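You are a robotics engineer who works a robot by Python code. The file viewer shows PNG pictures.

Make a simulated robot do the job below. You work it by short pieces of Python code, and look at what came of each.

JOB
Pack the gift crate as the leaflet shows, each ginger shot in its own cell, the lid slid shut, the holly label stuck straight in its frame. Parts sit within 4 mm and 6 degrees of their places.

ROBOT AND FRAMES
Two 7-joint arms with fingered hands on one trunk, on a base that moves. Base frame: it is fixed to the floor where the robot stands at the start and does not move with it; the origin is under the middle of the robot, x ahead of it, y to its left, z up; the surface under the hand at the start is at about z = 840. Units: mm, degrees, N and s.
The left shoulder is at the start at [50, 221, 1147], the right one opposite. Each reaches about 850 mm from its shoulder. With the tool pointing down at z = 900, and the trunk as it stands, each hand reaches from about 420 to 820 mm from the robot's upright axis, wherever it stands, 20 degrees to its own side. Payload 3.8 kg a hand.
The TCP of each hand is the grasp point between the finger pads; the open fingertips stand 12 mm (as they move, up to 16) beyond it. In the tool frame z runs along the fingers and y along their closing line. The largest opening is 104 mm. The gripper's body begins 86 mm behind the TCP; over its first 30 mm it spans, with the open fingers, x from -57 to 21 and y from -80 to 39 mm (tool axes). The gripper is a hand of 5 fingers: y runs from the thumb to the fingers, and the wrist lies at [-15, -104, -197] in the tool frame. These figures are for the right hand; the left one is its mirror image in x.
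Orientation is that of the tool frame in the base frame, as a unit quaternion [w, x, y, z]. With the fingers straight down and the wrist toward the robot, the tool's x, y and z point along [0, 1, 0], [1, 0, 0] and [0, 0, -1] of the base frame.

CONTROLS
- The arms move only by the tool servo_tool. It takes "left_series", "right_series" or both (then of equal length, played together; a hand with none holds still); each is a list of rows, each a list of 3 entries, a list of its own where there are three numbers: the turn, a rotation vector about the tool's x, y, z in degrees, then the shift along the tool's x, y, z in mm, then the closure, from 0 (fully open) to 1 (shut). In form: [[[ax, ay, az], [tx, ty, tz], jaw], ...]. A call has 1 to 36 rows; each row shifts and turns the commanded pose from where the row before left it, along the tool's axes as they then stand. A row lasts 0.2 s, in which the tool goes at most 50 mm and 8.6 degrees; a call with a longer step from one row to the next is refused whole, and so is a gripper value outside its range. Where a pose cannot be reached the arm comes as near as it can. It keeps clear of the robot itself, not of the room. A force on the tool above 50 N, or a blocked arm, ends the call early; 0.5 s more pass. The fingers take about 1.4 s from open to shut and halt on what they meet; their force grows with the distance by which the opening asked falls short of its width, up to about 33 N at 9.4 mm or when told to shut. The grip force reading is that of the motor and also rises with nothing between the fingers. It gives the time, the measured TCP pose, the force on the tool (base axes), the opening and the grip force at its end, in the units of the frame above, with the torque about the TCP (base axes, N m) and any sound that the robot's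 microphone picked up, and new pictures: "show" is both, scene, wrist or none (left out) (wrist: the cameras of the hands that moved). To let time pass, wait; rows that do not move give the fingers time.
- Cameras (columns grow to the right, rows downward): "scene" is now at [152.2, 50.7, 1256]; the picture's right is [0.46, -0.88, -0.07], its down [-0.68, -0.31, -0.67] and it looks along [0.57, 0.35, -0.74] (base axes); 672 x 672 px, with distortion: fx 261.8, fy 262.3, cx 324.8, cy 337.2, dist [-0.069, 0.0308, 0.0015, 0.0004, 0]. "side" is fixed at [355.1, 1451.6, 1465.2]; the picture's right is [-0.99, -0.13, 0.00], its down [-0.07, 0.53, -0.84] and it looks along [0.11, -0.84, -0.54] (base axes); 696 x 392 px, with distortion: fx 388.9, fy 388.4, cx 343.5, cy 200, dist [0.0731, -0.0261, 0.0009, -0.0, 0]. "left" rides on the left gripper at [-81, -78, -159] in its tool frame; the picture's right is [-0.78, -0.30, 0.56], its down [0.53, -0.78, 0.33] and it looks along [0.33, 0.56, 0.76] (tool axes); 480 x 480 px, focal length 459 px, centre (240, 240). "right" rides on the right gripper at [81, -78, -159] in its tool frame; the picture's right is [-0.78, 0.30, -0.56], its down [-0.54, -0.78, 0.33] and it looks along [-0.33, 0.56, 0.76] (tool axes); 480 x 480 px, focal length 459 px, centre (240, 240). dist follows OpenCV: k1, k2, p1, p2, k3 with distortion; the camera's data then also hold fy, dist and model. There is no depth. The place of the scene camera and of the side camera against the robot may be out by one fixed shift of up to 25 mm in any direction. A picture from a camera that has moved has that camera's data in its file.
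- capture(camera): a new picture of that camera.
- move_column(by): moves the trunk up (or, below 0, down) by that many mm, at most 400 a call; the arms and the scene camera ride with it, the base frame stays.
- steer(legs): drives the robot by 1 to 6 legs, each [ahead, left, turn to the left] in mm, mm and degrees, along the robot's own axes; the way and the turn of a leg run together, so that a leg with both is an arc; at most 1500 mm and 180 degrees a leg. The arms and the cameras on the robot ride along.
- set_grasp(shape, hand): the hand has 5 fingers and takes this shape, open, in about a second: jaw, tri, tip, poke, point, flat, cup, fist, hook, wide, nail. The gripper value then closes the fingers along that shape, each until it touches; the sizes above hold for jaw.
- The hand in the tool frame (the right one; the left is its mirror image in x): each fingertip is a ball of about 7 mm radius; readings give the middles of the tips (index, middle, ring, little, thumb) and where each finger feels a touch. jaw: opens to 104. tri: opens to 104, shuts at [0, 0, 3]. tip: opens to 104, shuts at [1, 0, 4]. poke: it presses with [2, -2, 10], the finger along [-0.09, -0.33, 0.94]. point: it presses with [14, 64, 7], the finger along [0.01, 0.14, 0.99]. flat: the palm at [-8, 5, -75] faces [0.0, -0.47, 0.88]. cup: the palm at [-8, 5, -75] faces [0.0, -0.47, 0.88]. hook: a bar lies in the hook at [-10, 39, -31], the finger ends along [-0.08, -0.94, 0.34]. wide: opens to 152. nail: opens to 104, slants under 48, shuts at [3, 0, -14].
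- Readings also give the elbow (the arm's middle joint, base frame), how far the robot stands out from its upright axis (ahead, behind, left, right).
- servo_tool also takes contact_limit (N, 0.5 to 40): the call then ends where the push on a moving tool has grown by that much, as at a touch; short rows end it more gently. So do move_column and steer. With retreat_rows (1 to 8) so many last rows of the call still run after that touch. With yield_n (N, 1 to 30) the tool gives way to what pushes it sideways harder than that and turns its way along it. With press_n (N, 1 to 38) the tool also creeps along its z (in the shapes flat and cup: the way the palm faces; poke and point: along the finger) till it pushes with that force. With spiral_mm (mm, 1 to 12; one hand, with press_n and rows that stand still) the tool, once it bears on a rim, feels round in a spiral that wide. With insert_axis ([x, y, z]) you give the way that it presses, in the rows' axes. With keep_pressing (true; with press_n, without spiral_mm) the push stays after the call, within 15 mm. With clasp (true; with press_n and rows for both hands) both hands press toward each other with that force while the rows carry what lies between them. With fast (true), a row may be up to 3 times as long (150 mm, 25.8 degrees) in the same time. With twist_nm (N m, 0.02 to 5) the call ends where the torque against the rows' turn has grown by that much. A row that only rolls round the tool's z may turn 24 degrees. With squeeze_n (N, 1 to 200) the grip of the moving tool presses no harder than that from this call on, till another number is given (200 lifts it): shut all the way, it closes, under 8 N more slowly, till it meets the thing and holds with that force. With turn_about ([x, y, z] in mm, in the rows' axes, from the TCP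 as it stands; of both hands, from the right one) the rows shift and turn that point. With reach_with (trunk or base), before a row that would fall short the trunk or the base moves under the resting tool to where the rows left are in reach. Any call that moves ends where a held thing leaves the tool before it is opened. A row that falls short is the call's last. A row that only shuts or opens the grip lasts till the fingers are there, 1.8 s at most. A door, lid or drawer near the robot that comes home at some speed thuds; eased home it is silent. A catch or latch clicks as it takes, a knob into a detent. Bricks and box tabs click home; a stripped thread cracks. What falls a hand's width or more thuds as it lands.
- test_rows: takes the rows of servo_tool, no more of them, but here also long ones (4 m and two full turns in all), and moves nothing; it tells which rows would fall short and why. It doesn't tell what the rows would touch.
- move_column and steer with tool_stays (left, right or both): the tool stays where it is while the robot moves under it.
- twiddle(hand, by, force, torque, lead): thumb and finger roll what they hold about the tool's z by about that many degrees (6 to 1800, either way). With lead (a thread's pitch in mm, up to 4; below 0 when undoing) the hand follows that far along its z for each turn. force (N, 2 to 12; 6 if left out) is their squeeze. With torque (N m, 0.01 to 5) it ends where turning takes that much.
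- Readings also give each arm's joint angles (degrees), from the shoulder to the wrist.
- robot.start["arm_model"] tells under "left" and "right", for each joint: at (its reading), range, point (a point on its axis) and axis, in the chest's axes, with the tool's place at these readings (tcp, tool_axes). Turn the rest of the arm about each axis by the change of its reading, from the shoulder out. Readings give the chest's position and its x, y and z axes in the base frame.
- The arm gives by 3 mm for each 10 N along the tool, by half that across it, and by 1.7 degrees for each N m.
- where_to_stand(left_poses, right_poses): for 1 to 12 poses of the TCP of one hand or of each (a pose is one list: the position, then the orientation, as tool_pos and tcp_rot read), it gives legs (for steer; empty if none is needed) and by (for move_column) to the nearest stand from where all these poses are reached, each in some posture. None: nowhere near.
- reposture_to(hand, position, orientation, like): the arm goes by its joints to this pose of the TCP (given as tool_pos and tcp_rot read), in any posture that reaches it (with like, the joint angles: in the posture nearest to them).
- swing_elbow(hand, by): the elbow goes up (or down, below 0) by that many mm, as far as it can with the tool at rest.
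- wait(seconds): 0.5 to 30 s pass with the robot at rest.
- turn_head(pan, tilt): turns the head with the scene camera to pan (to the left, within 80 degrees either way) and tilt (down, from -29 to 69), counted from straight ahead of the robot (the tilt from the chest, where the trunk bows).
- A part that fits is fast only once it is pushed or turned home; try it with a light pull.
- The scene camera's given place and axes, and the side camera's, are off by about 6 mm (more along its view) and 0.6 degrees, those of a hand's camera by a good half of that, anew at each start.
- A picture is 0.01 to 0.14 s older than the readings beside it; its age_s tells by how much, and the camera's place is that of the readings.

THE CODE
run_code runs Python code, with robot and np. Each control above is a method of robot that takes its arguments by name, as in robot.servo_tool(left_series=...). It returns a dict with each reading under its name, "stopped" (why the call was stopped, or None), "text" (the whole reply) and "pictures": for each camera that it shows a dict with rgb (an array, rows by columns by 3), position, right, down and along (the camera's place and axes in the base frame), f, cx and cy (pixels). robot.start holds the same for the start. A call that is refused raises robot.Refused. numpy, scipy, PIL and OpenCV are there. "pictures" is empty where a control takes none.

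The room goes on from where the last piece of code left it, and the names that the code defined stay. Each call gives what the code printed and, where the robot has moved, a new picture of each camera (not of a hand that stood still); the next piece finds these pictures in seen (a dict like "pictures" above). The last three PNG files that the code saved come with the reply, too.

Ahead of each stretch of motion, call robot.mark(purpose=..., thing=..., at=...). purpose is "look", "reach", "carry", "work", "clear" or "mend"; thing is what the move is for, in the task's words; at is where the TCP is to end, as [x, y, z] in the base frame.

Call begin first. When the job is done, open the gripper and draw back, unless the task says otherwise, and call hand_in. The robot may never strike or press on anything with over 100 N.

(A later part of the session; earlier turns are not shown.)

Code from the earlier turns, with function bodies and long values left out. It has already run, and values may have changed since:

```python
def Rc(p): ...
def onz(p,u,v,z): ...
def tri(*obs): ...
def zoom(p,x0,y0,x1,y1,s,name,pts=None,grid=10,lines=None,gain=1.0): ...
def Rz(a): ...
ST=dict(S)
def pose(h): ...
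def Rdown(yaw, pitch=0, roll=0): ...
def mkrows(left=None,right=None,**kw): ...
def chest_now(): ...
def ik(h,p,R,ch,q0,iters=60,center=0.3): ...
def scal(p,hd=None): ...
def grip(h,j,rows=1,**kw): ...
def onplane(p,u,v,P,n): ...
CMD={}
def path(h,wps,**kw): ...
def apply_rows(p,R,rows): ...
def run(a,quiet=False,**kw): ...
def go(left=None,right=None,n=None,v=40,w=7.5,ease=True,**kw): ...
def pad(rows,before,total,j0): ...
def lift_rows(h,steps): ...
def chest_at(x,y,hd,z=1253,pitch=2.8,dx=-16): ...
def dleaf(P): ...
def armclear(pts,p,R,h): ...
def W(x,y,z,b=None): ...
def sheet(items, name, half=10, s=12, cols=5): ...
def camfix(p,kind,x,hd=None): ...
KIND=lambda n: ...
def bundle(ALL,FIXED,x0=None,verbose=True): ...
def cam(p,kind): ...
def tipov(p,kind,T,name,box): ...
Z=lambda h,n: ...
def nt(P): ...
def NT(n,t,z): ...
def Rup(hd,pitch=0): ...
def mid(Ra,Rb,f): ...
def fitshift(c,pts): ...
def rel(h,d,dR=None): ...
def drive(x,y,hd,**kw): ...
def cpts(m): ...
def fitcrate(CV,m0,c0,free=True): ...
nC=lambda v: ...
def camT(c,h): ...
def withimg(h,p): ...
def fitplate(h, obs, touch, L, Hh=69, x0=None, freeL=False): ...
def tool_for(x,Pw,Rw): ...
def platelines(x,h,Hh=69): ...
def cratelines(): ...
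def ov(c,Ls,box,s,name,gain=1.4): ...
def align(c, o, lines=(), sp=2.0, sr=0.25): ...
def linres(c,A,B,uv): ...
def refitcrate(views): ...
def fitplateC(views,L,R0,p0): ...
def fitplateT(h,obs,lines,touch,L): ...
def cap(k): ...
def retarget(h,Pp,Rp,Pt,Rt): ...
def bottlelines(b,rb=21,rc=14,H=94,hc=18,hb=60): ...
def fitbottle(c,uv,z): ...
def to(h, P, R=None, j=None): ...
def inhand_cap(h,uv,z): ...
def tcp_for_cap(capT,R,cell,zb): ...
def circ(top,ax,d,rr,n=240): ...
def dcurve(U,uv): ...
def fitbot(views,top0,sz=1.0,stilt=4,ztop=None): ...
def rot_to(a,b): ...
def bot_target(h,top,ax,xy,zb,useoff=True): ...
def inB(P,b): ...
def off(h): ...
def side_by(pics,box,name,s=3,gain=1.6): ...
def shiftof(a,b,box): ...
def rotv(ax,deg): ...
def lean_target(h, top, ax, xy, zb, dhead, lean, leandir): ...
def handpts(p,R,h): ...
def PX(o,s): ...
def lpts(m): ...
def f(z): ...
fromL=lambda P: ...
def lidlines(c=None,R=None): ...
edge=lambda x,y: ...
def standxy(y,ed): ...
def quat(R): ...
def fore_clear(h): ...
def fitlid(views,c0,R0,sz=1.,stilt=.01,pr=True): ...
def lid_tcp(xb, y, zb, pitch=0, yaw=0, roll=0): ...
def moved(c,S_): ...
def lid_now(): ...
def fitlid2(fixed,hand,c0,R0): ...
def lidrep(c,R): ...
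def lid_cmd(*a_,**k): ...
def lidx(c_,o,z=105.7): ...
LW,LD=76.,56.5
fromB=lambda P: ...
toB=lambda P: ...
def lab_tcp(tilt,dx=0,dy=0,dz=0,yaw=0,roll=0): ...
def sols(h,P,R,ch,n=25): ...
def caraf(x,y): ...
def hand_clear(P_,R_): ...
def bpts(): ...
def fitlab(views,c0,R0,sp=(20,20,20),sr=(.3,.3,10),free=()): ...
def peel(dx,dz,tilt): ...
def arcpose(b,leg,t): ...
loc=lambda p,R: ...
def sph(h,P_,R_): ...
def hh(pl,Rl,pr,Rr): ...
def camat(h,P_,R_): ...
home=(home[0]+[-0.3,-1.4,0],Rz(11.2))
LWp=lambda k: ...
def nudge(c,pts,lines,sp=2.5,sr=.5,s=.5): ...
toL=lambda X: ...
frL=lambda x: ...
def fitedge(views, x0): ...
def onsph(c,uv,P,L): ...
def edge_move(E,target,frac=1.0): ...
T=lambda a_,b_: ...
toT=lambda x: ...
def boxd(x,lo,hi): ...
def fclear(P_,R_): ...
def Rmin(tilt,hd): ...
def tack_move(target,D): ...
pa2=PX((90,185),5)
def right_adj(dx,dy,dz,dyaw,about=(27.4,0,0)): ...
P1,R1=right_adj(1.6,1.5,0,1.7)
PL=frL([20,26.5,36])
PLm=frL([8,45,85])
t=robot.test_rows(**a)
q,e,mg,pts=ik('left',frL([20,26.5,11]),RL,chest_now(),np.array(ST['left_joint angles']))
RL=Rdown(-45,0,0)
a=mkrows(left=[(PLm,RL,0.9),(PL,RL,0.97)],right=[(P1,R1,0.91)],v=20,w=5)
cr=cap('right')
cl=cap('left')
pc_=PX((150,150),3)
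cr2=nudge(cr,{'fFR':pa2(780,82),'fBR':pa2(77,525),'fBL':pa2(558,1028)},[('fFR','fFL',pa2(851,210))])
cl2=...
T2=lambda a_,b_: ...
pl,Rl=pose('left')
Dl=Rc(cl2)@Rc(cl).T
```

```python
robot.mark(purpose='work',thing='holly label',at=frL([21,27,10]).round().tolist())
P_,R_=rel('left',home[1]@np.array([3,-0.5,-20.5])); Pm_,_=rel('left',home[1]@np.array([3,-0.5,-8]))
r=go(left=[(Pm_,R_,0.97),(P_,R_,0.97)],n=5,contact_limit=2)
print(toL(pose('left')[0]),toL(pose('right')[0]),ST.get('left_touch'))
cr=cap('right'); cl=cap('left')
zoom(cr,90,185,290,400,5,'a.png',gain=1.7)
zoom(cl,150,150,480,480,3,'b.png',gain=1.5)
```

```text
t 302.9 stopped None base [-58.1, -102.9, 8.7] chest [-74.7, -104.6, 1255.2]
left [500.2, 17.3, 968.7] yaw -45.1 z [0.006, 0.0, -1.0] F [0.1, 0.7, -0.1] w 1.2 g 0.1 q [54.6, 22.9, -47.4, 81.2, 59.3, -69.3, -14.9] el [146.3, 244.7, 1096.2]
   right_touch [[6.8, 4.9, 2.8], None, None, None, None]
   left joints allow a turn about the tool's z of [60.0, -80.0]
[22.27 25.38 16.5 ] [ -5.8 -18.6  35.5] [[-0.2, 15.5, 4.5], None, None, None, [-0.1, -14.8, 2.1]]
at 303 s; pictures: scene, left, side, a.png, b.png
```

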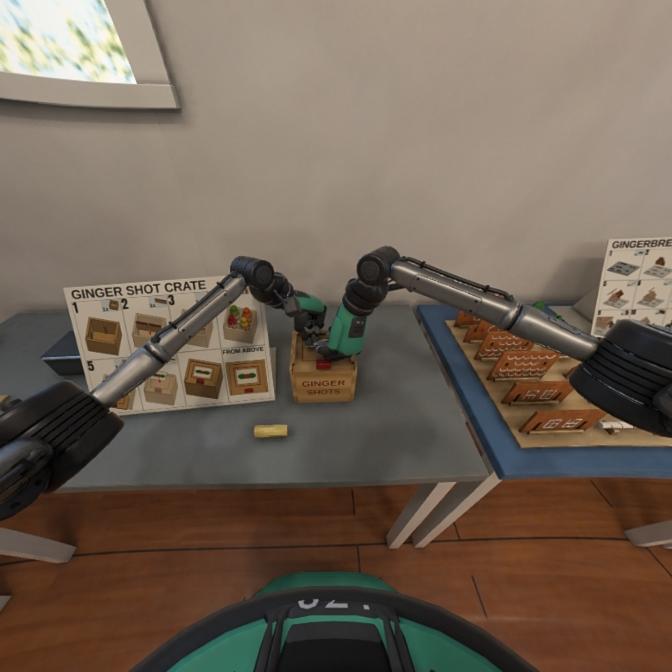

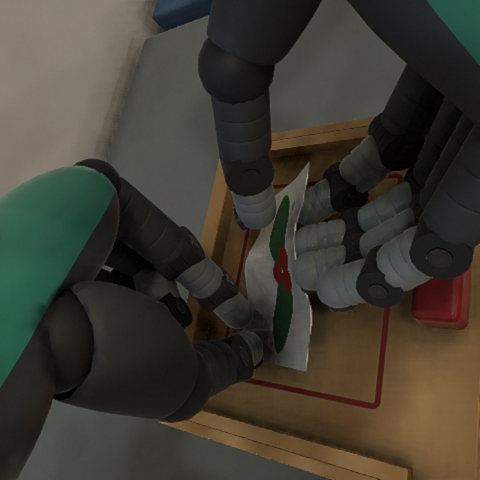

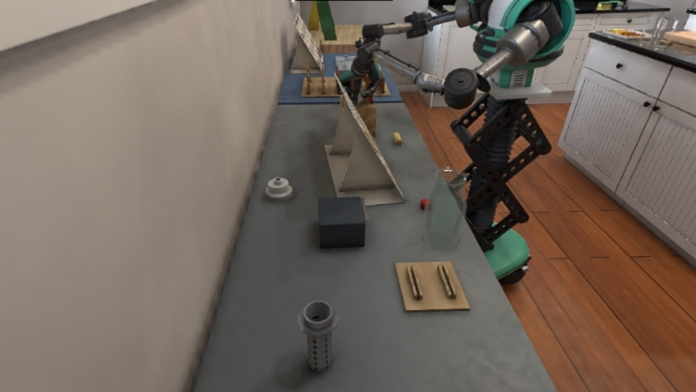

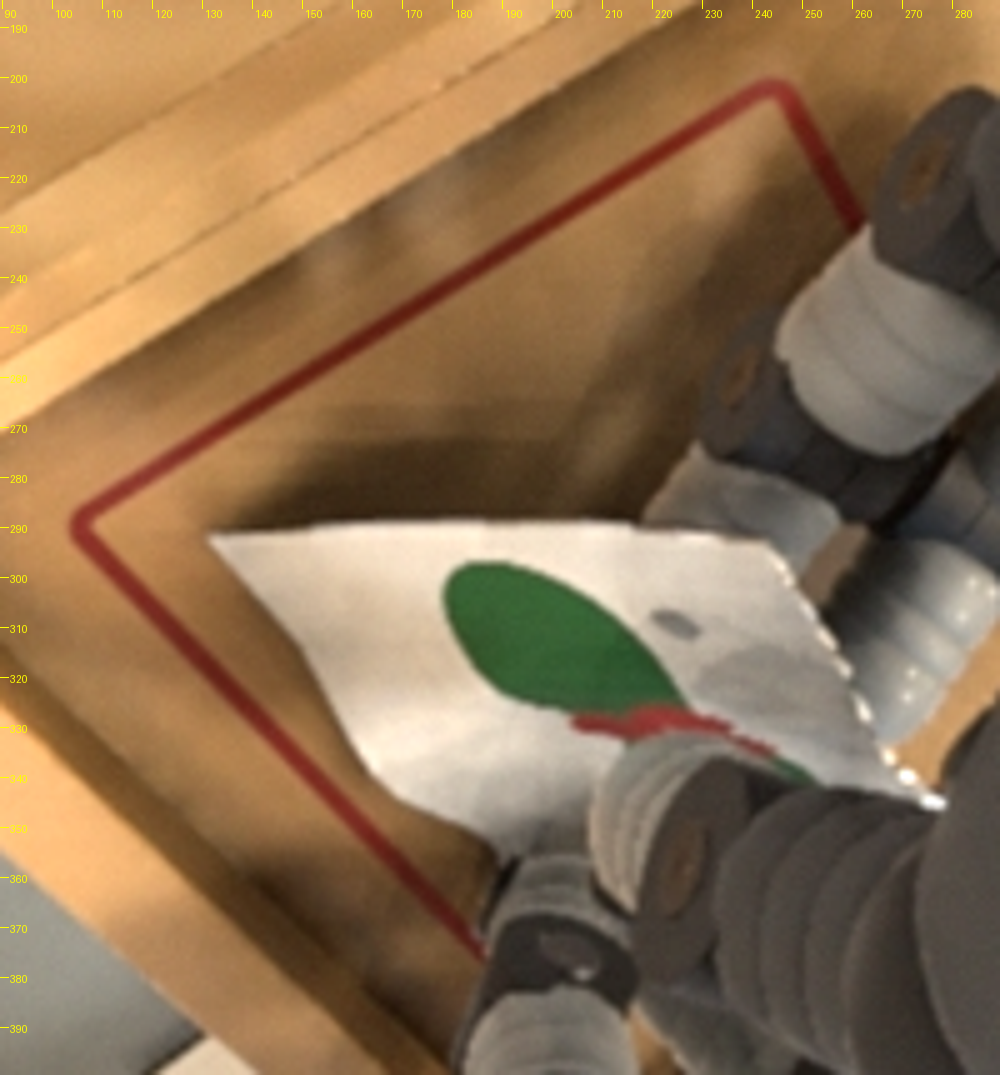

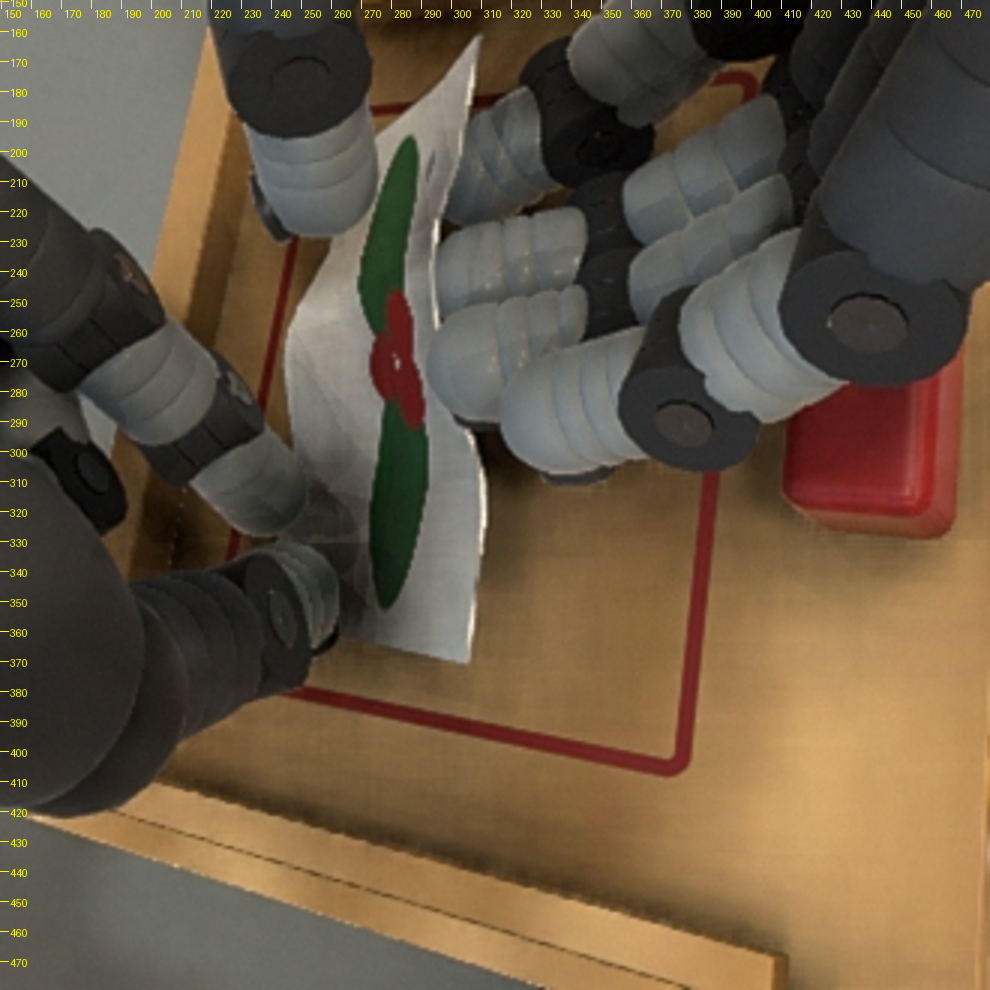

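```python
cr2=nudge(cr,{'fFR':pa2(780,84),'fBR':pa2(77,526)},[('fFR','fFL',pa2(857,222)),('fBR','fBL',pa2(482,953))])
cl2=nudge(cl,{'fFL':pc_(679,771),'fFR':pc_(750,76)},[('fFR','fFL',pc_(710,480)),('fBL','fBR',pc_(293,245)),('fBL','fBR',pc_(265,400)),('fBL','fBR',pc_(232,548)),('fBL','fFL',pc_(300,696)),('fBR','fFR',pc_(380,110))])
print('FR',T2((767,541),(480,33)),'spot',T2((676,624),(430,168)))
print('hump',T2((372,772),(289,335)),T2((402,800),(286,380)),T2((300,650),(330,245)),T2((470,830),(296,450)))
for z in (0.3,3,6,10,15,20,25): print(z,[toL(onz(c_,*uv,home[0][2]+z)).round(1) for c_,uv in((cr2,pa2(207,535)),(cl2,pc_(340,641)),(cl2,pc_(469,662)),(cl2,pc_(386,609)))])
zoom(cl,220,220,340,400,6,'a.png',gain=2.0)
cs=cap('scene'); zoom(cs,285,290,365,380,10,'b.png',gain=1.6)
zoom(cr,140,300,330,480,5,'c.png',gain=2.0)
```

```text
nudge [ 1.42 -0.49 -0.06  0.24 -0.11  0.05] res [ 0.32  0.11 -0.43  0.03 -0.22  0.41]
nudge [-1.34 -1.35 -2.31 -0.01 -0.39  0.18] res [ 0.74  0.54  0.49  0.07 -0.18  0.41  1.98 -0.61  1.64 -1.38]
FR (array([-14.7, -35.7,  37.3]), [0.2, 0.2]) spot (array([ -4. , -22.9,  26.3]), [0.1, 0.1])
hump (array([30.4, -6.4,  3.8]), [0.1, 0.1]) (array([30.6,  0.4,  2.2]), [0.1, 0.1]) (array([ 28. , -22.2,   1.4]), [0.4, 0.4]) (array([28.1, 10.9,  0. ]), [0.3, 0.3])
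0.3 [array([ 28. , -37.7,   0.3]), array([13.9, 37.7,  0.3]), array([-6.7, 37.5,  0.3]), array([ 7.3, 32.3,  0.3])]
3 [array([ 27.3, -39.7,   3. ]), array([12.1, 37.8,  3. ]), array([-8.1, 37.6,  3. ]), array([ 5.6, 32.5,  3. ])]
6 [array([ 26.4, -41.8,   6. ]), array([10.2, 37.9,  6. ]), array([-9.6, 37.7,  6. ]), array([ 3.8, 32.7,  6. ])]
10 [array([ 25.3, -44.7,  10. ]), array([ 7.7, 38. , 10. ]), array([-11.7,  37.8,  10. ]), array([ 1.4, 33. , 10. ])]
15 [array([ 23.8, -48.2,  15. ]), array([ 4.5, 38.2, 15. ]), array([-14.3,  38. ,  15. ]), array([-1.6, 33.3, 15. ])]
20 [array([ 22.4, -51.8,  20. ]), array([ 1.3, 38.4, 20. ]), array([-16.9,  38.2,  20. ]), array([-4.6, 33.7, 20. ])]
25 [array([ 21. , -55.4,  25. ]), array([-1.9, 38.6, 25. ]), array([-19.5,  38.4,  25. ]), array([-7.6, 34. , 25. ])]
at 303 s; pictures: a.png, b.png, c.png
```

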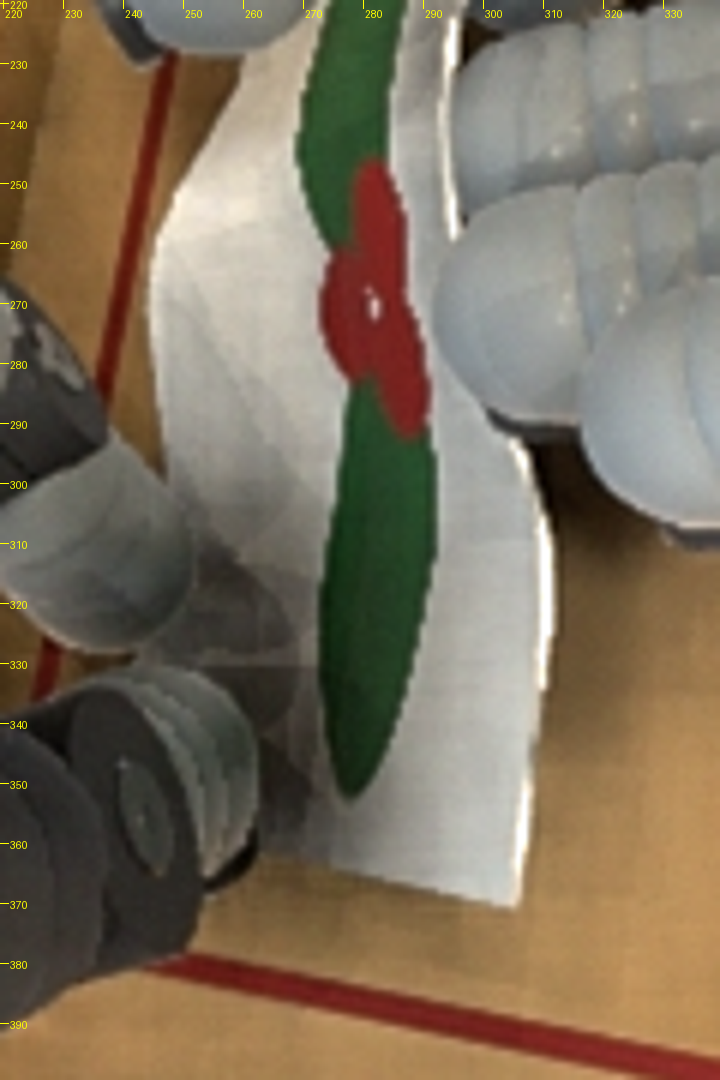

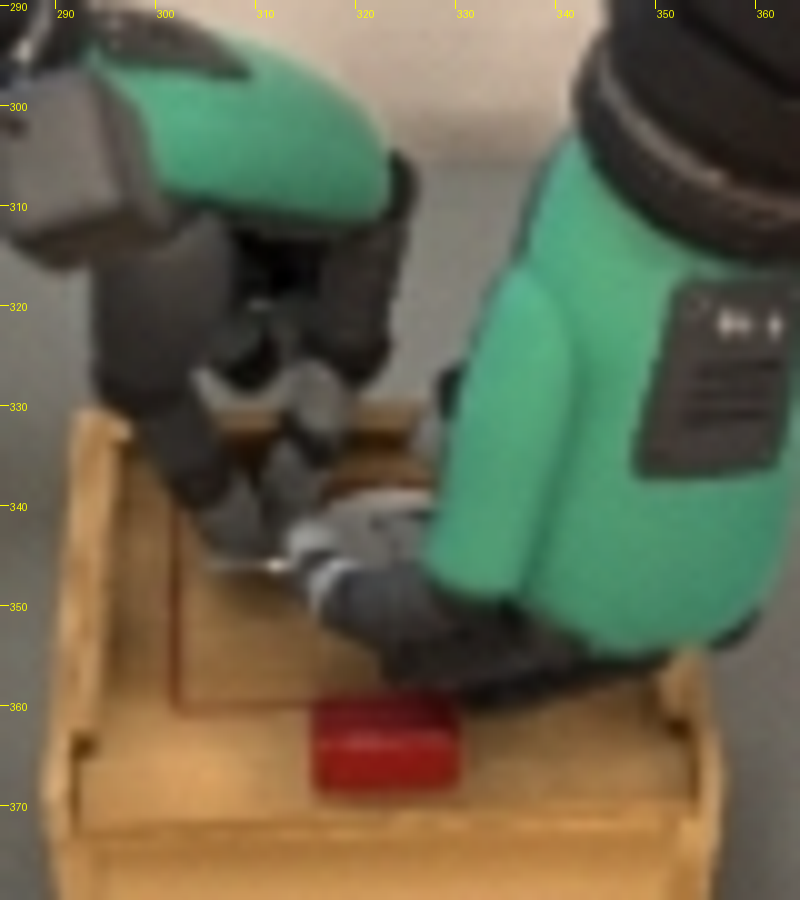

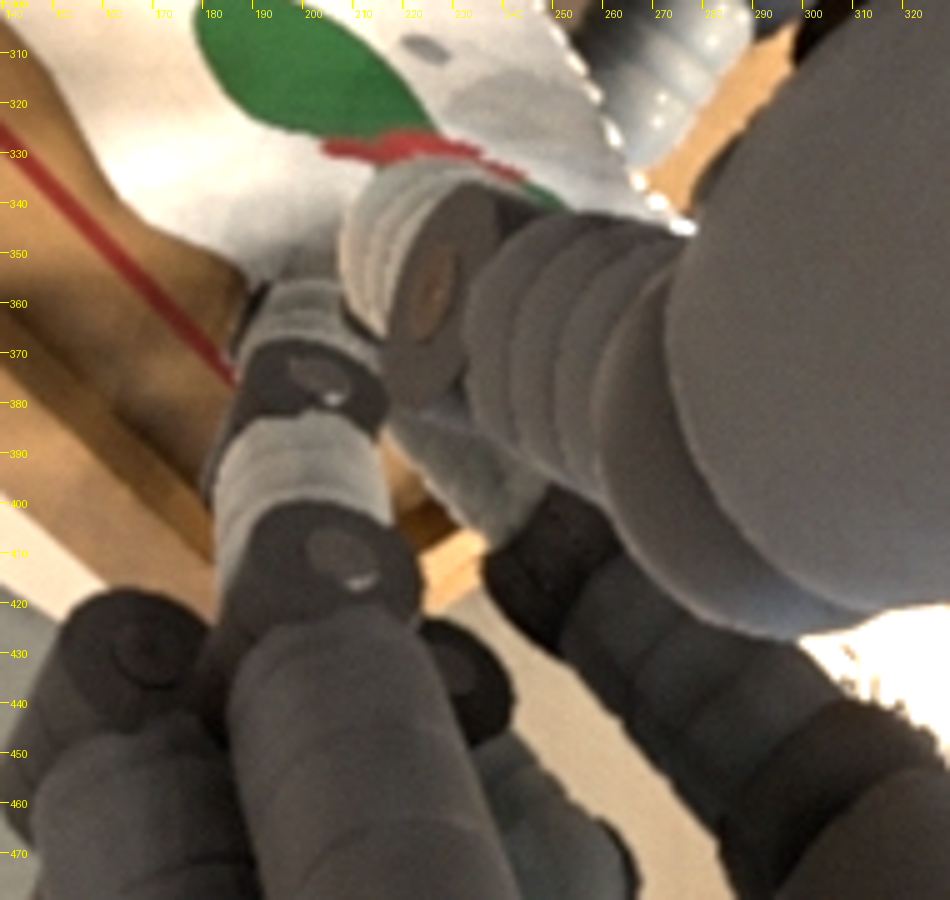

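```python
a={'left_series':[[[0,0,0],[0,0,0],0.97]]*9}
r=run(a,press_n=7,keep_pressing=True)
print(r['text'][-900:])
print(toL(pose('left')[0]),toL(pose('right')[0]))
cr=cap('right'); cl=cap('left')
zoom(cr,90,185,290,400,5,'a.png',gain=1.7)
zoom(cl,150,150,480,480,3,'b.png',gain=1.5)
```

```text
t 305.4 stopped None base [-58.1, -102.9, 8.7] chest [-74.2, -104.6, 1255.5]
left [500.0, 18.7, 966.2] yaw -45.2 z [0.008, -0.003, -1.0] F [0.0, 0.3, 7.1] w 5.4 g 0.1 q [54.3, 22.8, -47.4, 80.8, 59.2, -68.7, -15.3] el [145.7, 247.3, 1095.7]
   left_mean force [-0.44, 0.43, 5.6]
   left_still pressing with 7
   left_touch [[-4.4, 9.7, 11.6], None, None, None, [-3.0, -13.4, 12.0]]
   right_mean force [0.08, 0.3, -0.4]
   right_touch [[7.1, 4.9, 6.8], None, None, None, None]
   left joints allow a turn about the tool's z of [60.0, -70.0]
8.7, -15.3]
left_elbow: [145.7, 247.3, 1095.7]
right_tool_pos: [479.4, -30.7, 986.6]
right_tcp_rot: [-0.425, 0.77, -0.47, 0.082]
right_wrist_force: [0.9, 0.1, -0.1]
right_mean force: [0.08, 0.3, -0.4]
right_moment: [0.0, 0.01, 0.0]
right_width: 8.7
right_grasp_force: 0.0
right_shape: jaw
right_fingertips: [[7.9, 11.2, 3.8], [-11.1, 10.1, 3.8], [-28.3, 7.2, 0.1], [-43.6, 8.5, -12.8], [1.0, -12.2, 3.4]]
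right_touch: [[7.1, 4.9, 6.8], -, -, -, -]
right_joint angles: [72.8, 28.9, -73.7, 87.9, 79.8, -76.8, -149.2]
right_elbow: [269.5, -395.4, 1170.3]
left joints allow a turn about the tool's z of: [60.0, -70.0]
trunk travel left (down, up): [-325.0, 131.0]
robot x, y, heading: [-58.1, -102.9, 8.7]
stands out: [632.0, 331.0, 394.0, 411.0]
chest position: [-74.2, -104.6, 1255.5]
chest axes: [[0.988, 0.1476, -0.0465], [-0.1478, 0.989, 0.0001], [0.046, 0.0068, 0.9989]]
head pan, tilt: [0.0, 37.9]
[22.35 26.79 14.  ] [ -7.45 -17.66  34.4 ]
at 305 s; pictures: scene, left, side, a.png, b.png
```

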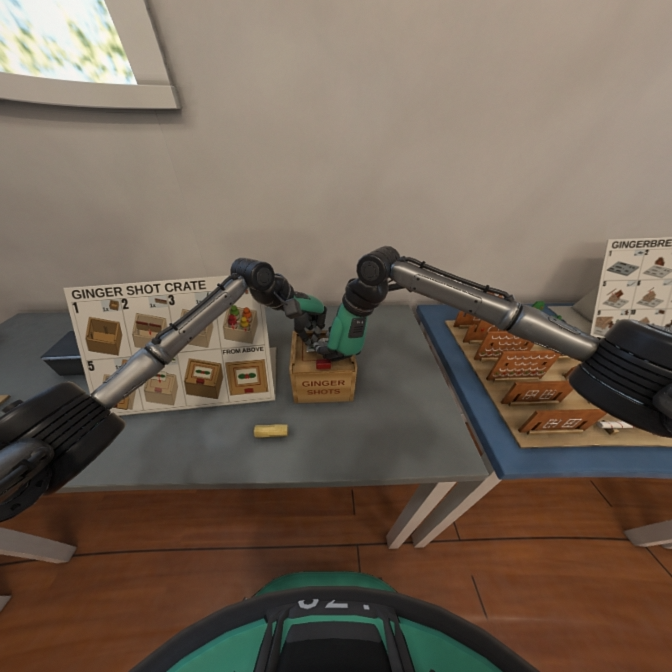

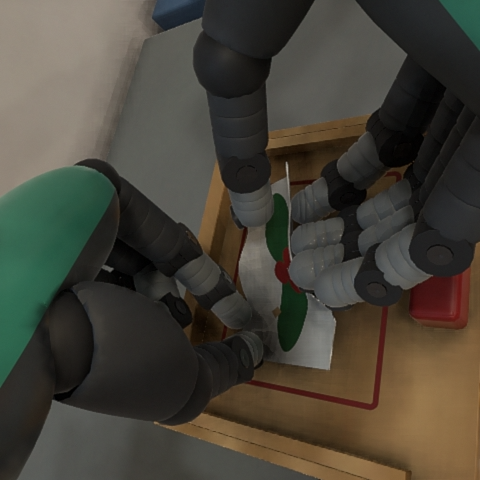

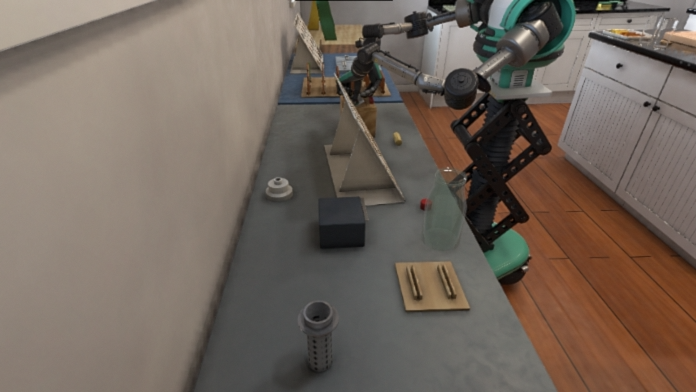

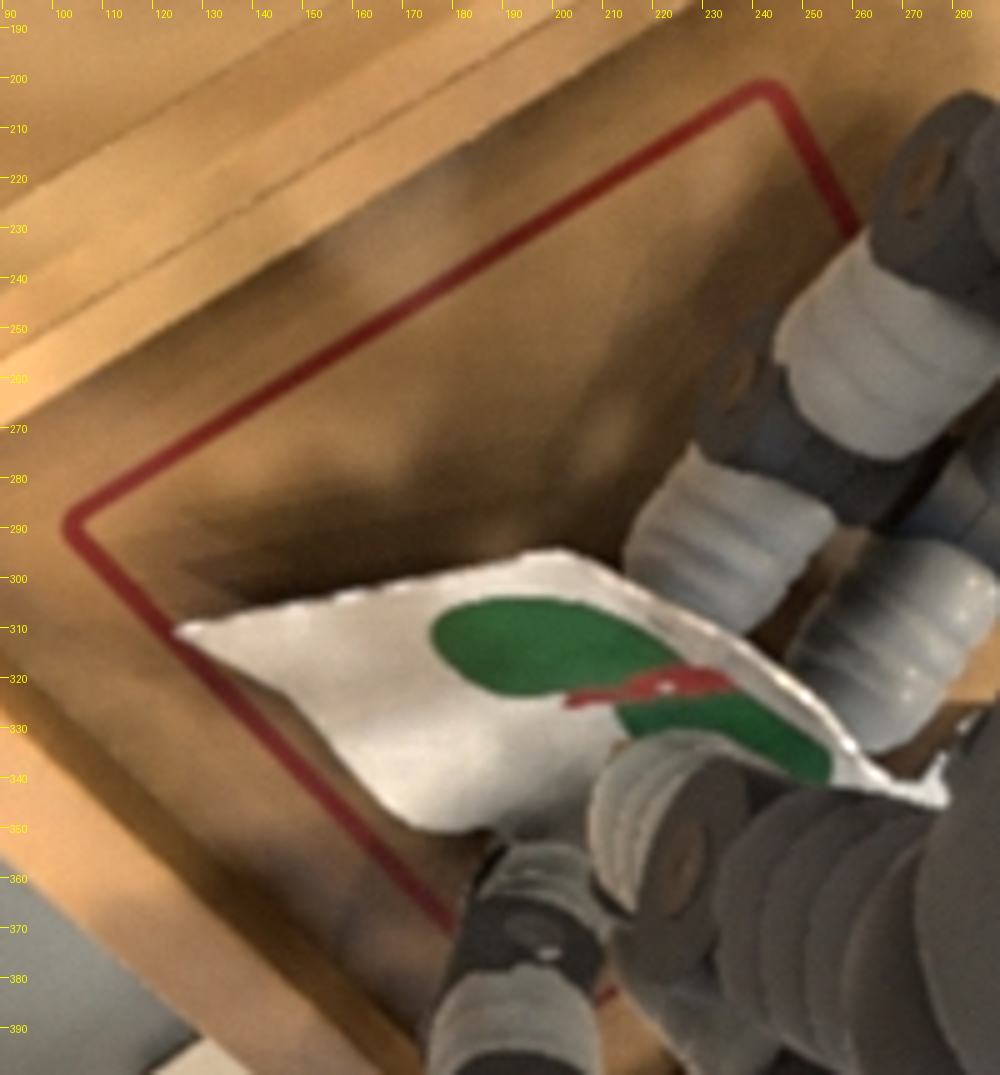

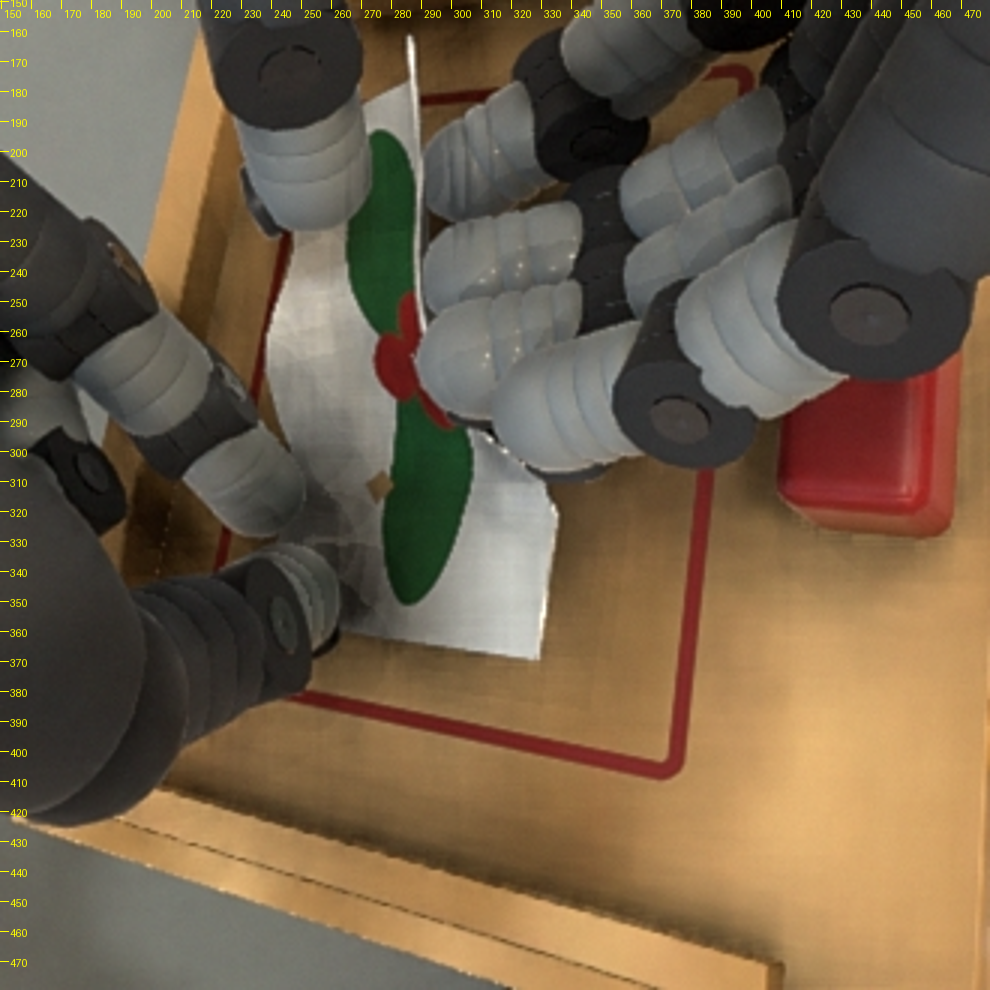

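```python
cr2=nudge(cr,{'fFR':pa2(770,84),'fBR':pa2(68,526)},[('fFR','fFL',pa2(852,228)),('fBR','fBL',pa2(450,920)),('fBL','fFL',pa2(607,997))])
cl2=nudge(cl,{'fFL':pc_(673,774),'fFR':pc_(746,70)},[('fFR','fFL',pc_(704,480)),('fBL','fBR',pc_(284,245)),('fBL','fBR',pc_(255,400)),('fBL','fBR',pc_(222,548)),('fBL','fFL',pc_(305,699)),('fBR','fFR',pc_(440,99))])
print('FR',T2((760,660),(410,35)),'kink',T2((550,549),(410,82)),'leaftip',T2((432,635),(380,130)))
for z in (0.3,3,6,10,15): print(z,[toL(onz(c_,*uv,home[0][2]+z)).round(1) for c_,uv in((cr2,pa2(172,631)),(cl2,pc_(345,635)),(cl2,pc_(539,660)),(cl2,pc_(557,510)),(cl2,pc_(409,605)),(cl2,pc_(379,486)),(cl2,pc_(290,450)))])
zoom(cl,220,220,350,400,6,'a.png',gain=2.0)
cs=cap('scene'); zoom(cs,285,290,365,380,10,'b.png',gain=1.6)
zoom(cr,110,270,310,420,5,'c.png',gain=1.6)
```

```text
nudge [ 0.77 -0.7  -1.06 -0.05 -0.15  0.13] res [ 0.19 -0.11  0.02 -0.17 -0.4   0.02 -0.14]
nudge [-0.65 -0.35 -1.76 -0.07 -0.29  0.11] res [ 0.3   0.24  0.35 -0.08 -0.01  0.29  1.54 -0.74  0.91 -1.  ]
FR (array([-10.4, -31.4,  44. ]), [0.4, 0.4]) kink (array([  0.4, -35.6,  25.2]), [0.1, 0.1]) leaftip (array([ 11. , -31.5,  19.5]), [2.6, 2.6])
0.3 [array([ 35.9, -30.2,   0.3]), array([11.7, 36.5,  0.3]), array([-17.6,  35.5,   0.3]), array([-17.3,  16.3,   0.3]), array([ 2.4, 31.1,  0.3]), array([10.3, 15.3,  0.3]), array([26.9, 11.1,  0.3])]
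3 [array([ 34.9, -32.2,   3. ]), array([10. , 36.6,  3. ]), array([-18.8,  35.6,   3. ]), array([-18.6,  16.7,   3. ]), array([ 0.8, 31.3,  3. ]), array([ 8.6, 15.7,  3. ]), array([25. , 11.6,  3. ])]
6 [array([ 33.9, -34.5,   6. ]), array([ 8.1, 36.7,  6. ]), array([-20.2,  35.8,   6. ]), array([-20. ,  17.2,   6. ]), array([-1. , 31.6,  6. ]), array([ 6.7, 16.2,  6. ]), array([22.8, 12.2,  6. ])]
10 [array([ 32.6, -37.6,  10. ]), array([ 5.5, 36.9, 10. ]), array([-22.1,  36. ,  10. ]), array([-21.8,  17.8,  10. ]), array([-3.3, 31.9, 10. ]), array([ 4.2, 16.9, 10. ]), array([19.9, 13. , 10. ])]
15 [array([ 30.9, -41.4,  15. ]), array([ 2.3, 37.1, 15. ]), array([-24.4,  36.2,  15. ]), array([-24.1,  18.7,  15. ]), array([-6.2, 32.2, 15. ]), array([ 1.1, 17.8, 15. ]), array([16.3, 14. , 15. ])]
at 305 s; pictures: a.png, b.png, c.png
```

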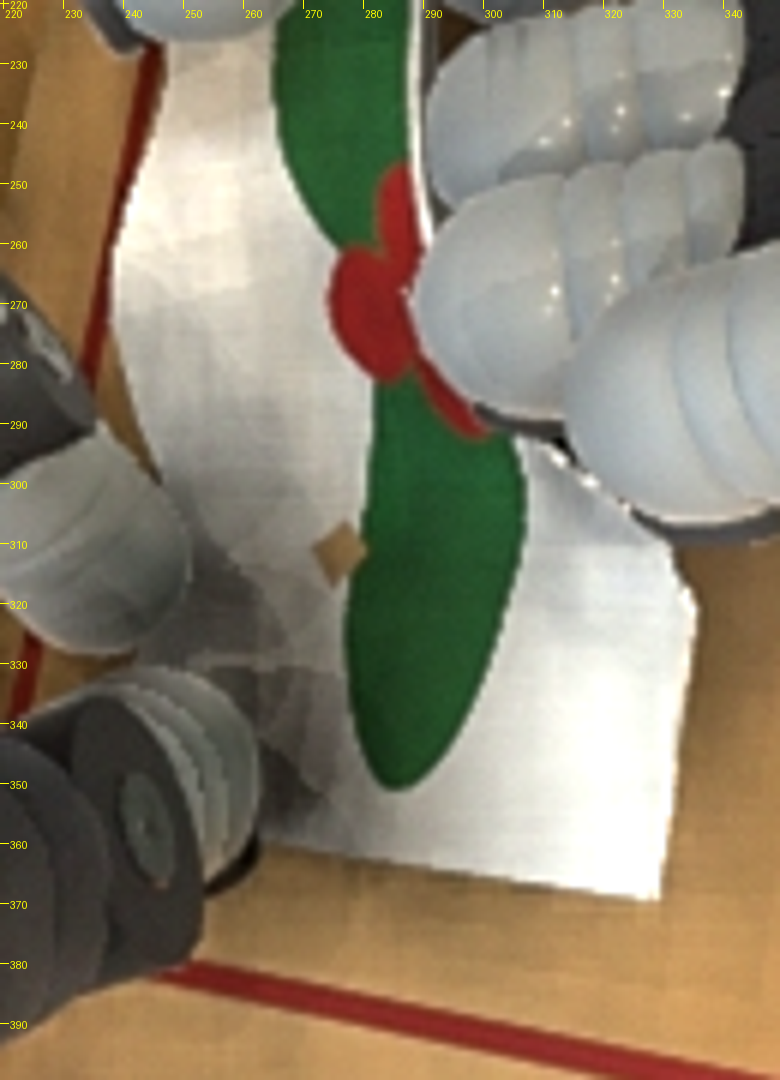

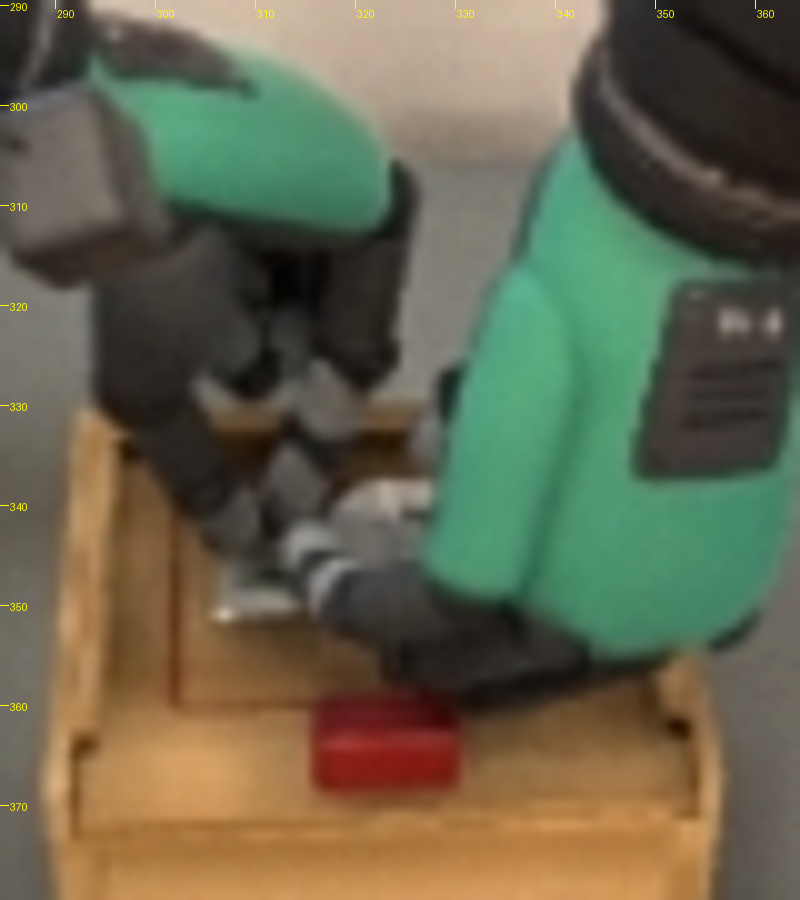

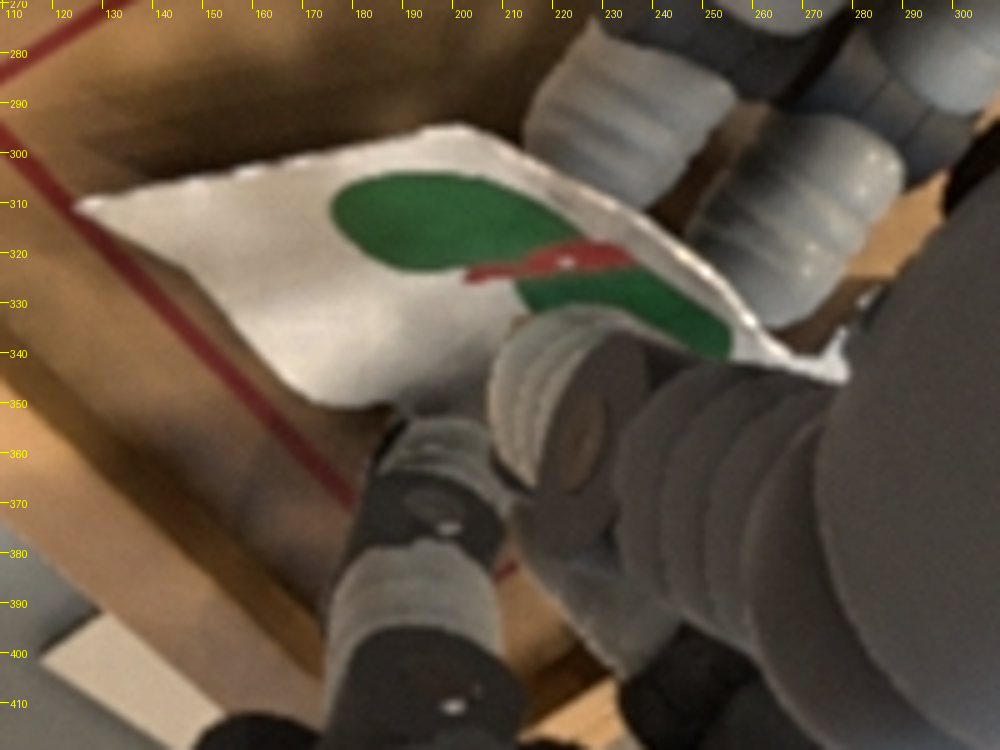

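```python
robot.mark(purpose='clear',thing='holly label',at=[400,-130,1090])
dv=home[1]@np.array([-0.68,-0.42,0.6])
P_,R_=rel('right',dv*42)
r=go(right=[(P_,R_,0.91)],n=6,contact_limit=3)
print([l for l in r['text'].split('\n') if 'press' in l or 'touch' in l or 'heard' in l])
cr=cap('right'); cl=cap('left')
zoom(cr,0,140,300,420,3.4,'a.png',gain=1.5)
zoom(cl,150,150,480,480,3,'b.png',gain=1.5)
```

```text
t 306.4 stopped stopped in row 2 (right hand): the force on the tool changed by as much as was asked; the commanded pose now lies on the row's line, as far along as the tool got base [-58.1, -102.9, 8.7] chest [-74.5, -104.7, 1255.5]
right [479.3, -31.4, 989.0] yaw -163.3 z [0.526, 0.577, -0.625] F [-0.6, -0.9, 1.1] w 8.7 g 0.0 q [72.8, 29.1, -73.5, 88.3, 79.8, -77.0, -149.0] el [270.8, -392.2, 1168.3]
   left_still pressing with 7
   left_touch [[-3.9, 13.8, 10.2], None, None, None, [-4.0, -12.5, 13.1]]
   right_touch [[8.9, 5.2, 5.9], None, None, None, None]
   right joints allow a turn about the tool's z of [300.0, -140.0]
   stopped in row 2 (right hand) the force on the tool changed by as much as was asked; the commanded pose now lies on the row's line, as far along as the tool got
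['left_still pressing with: 7', 'left_touch: [[-3.9, 13.8, 10.2], -, -, -, [-4.0, -12.5, 13.1]]', 'right_touch: [[8.9, 5.2, 5.9], -, -, -, -]']
at 306 s; pictures: scene, left, side, a.png, b.png
```

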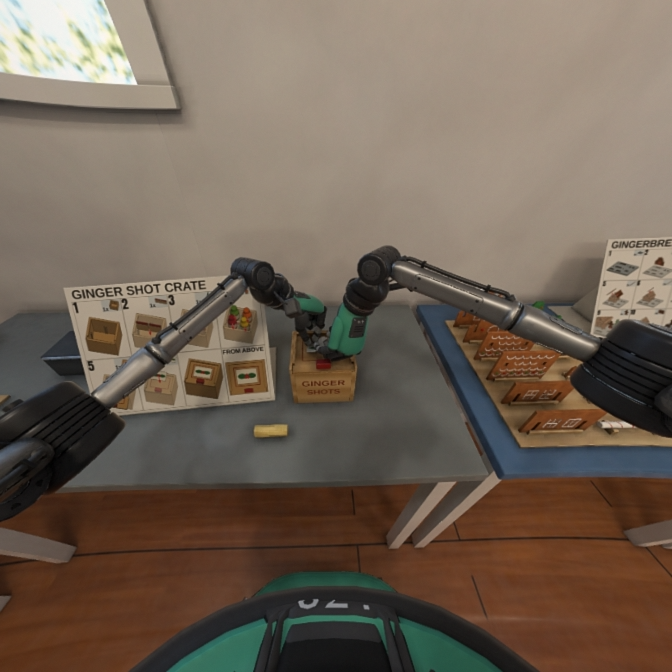

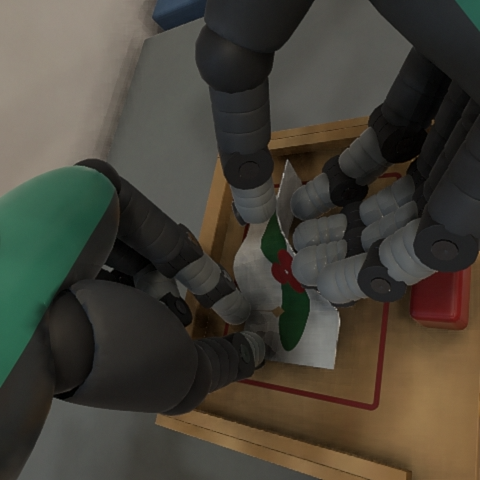

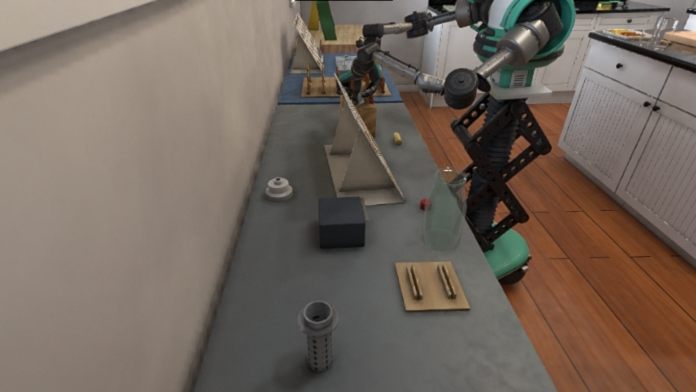

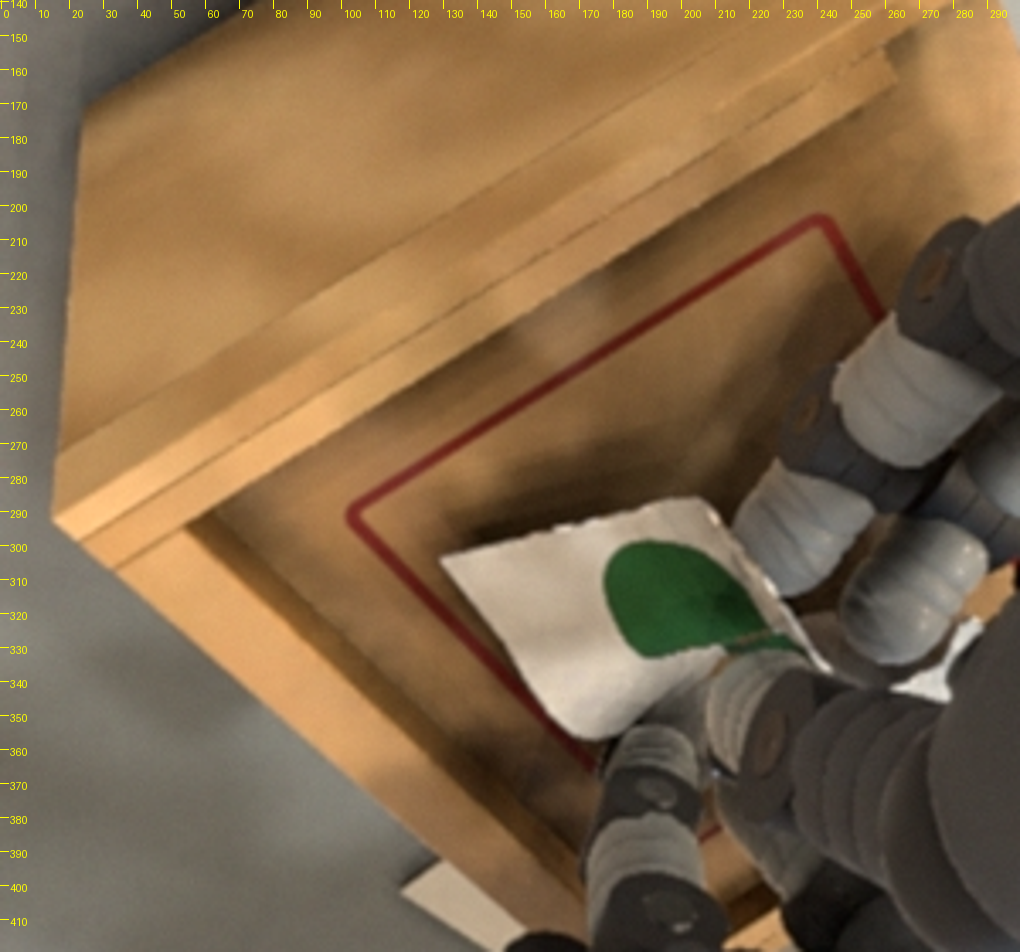

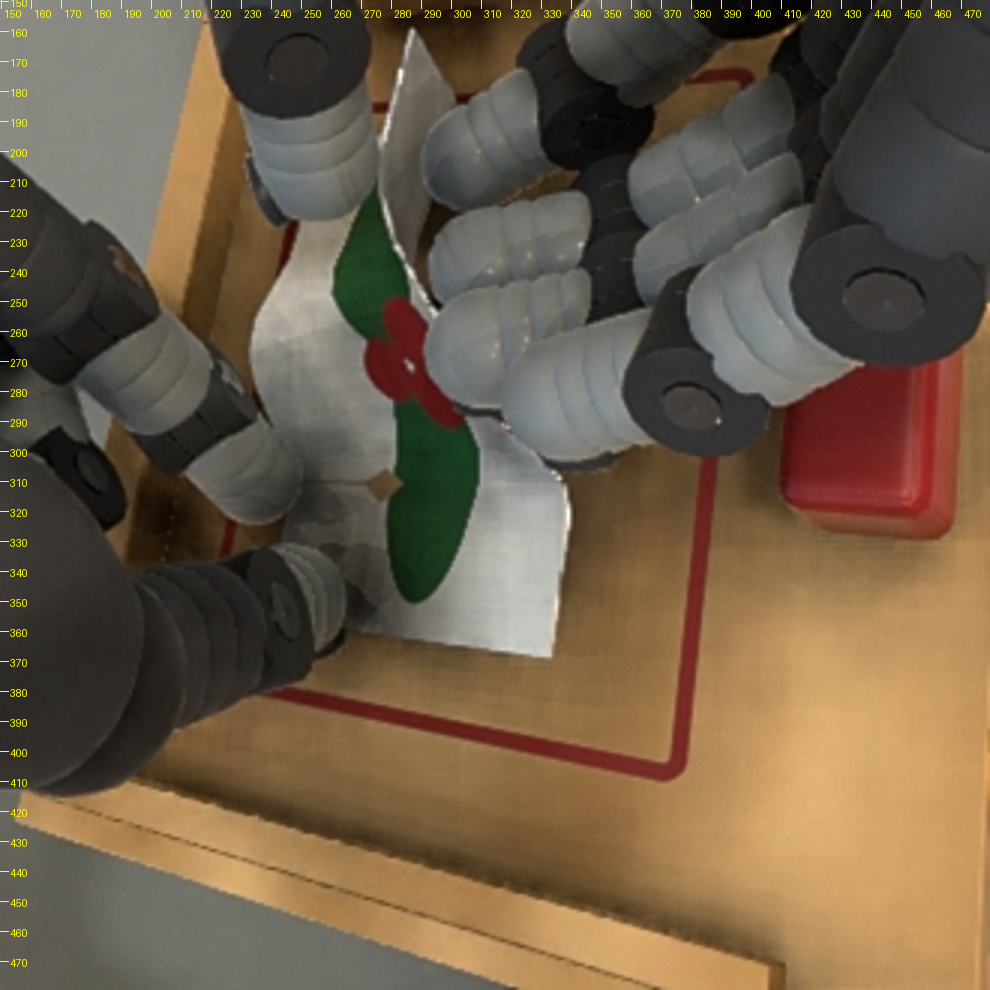

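```python
print(r['text'])
zoom(cl,240,140,370,320,6,'a.png',gain=2.0)
zoom(cr,170,260,310,380,7,'b.png',gain=1.8)
cs=cap('scene'); zoom(cs,290,315,355,370,14,'c.png',gain=1.6)
```

```text
time_s: 306.4
left_tool_pos: [500.2, 17.9, 966.0]
left_tcp_rot: [0.001, 0.924, 0.382, 0.004]
left_wrist_force: [0.4, -0.4, 8.1]
left_still pressing with: 7
left_moment: [0.04, 0.09, 0.02]
left_width: 0.0
left_grasp_force: 0.1
left_shape: tip
left_fingertips: [[-1.7, 11.1, 5.3], [9.0, -4.0, -46.8], [24.8, -7.6, -54.5], [36.2, -7.6, -62.3], [0.1, -10.2, 4.0]]
left_touch: [[-3.9, 13.8, 10.2], -, -, -, [-4.0, -12.5, 13.1]]
left_joint angles: [54.4, 22.8, -47.4, 80.8, 59.2, -68.8, -15.2]
left_elbow: [148.2, 245.7, 1094.7]
right_tool_pos: [479.3, -31.4, 989.0]
right_tcp_rot: [-0.425, 0.769, -0.47, 0.082]
right_wrist_force: [-0.6, -0.9, 1.1]
right_moment: [0.0, 0.02, 0.01]
right_width: 8.7
right_grasp_force: 0.0
right_shape: jaw
right_fingertips: [[6.6, 10.0, 3.6], [-11.1, 10.1, 3.8], [-28.3, 7.2, 0.1], [-43.6, 8.5, -12.8], [1.0, -12.2, 3.4]]
right_touch: [[8.9, 5.2, 5.9], -, -, -, -]
right_joint angles: [72.8, 29.1, -73.5, 88.3, 79.8, -77.0, -149.0]
right_elbow: [270.8, -392.2, 1168.3]
right joints allow a turn about the tool's z of: [300.0, -140.0]
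trunk travel left (down, up): [-325.0, 131.0]
robot x, y, heading: [-58.1, -102.9, 8.7]
stands out: [632.0, 331.0, 394.0, 413.0]
chest position: [-74.5, -104.7, 1255.5]
chest axes: [[0.988, 0.1475, -0.0462], [-0.1476, 0.989, 0.0002], [0.0457, 0.0067, 0.9989]]
head pan, tilt: [0.0, 37.9]
stopped in row 2 (right hand): the force on the tool changed by as much as was asked; the commanded pose now lies on the row's line, as far along as the tool got
at 306 s; pictures: a.png, b.png, c.png
```

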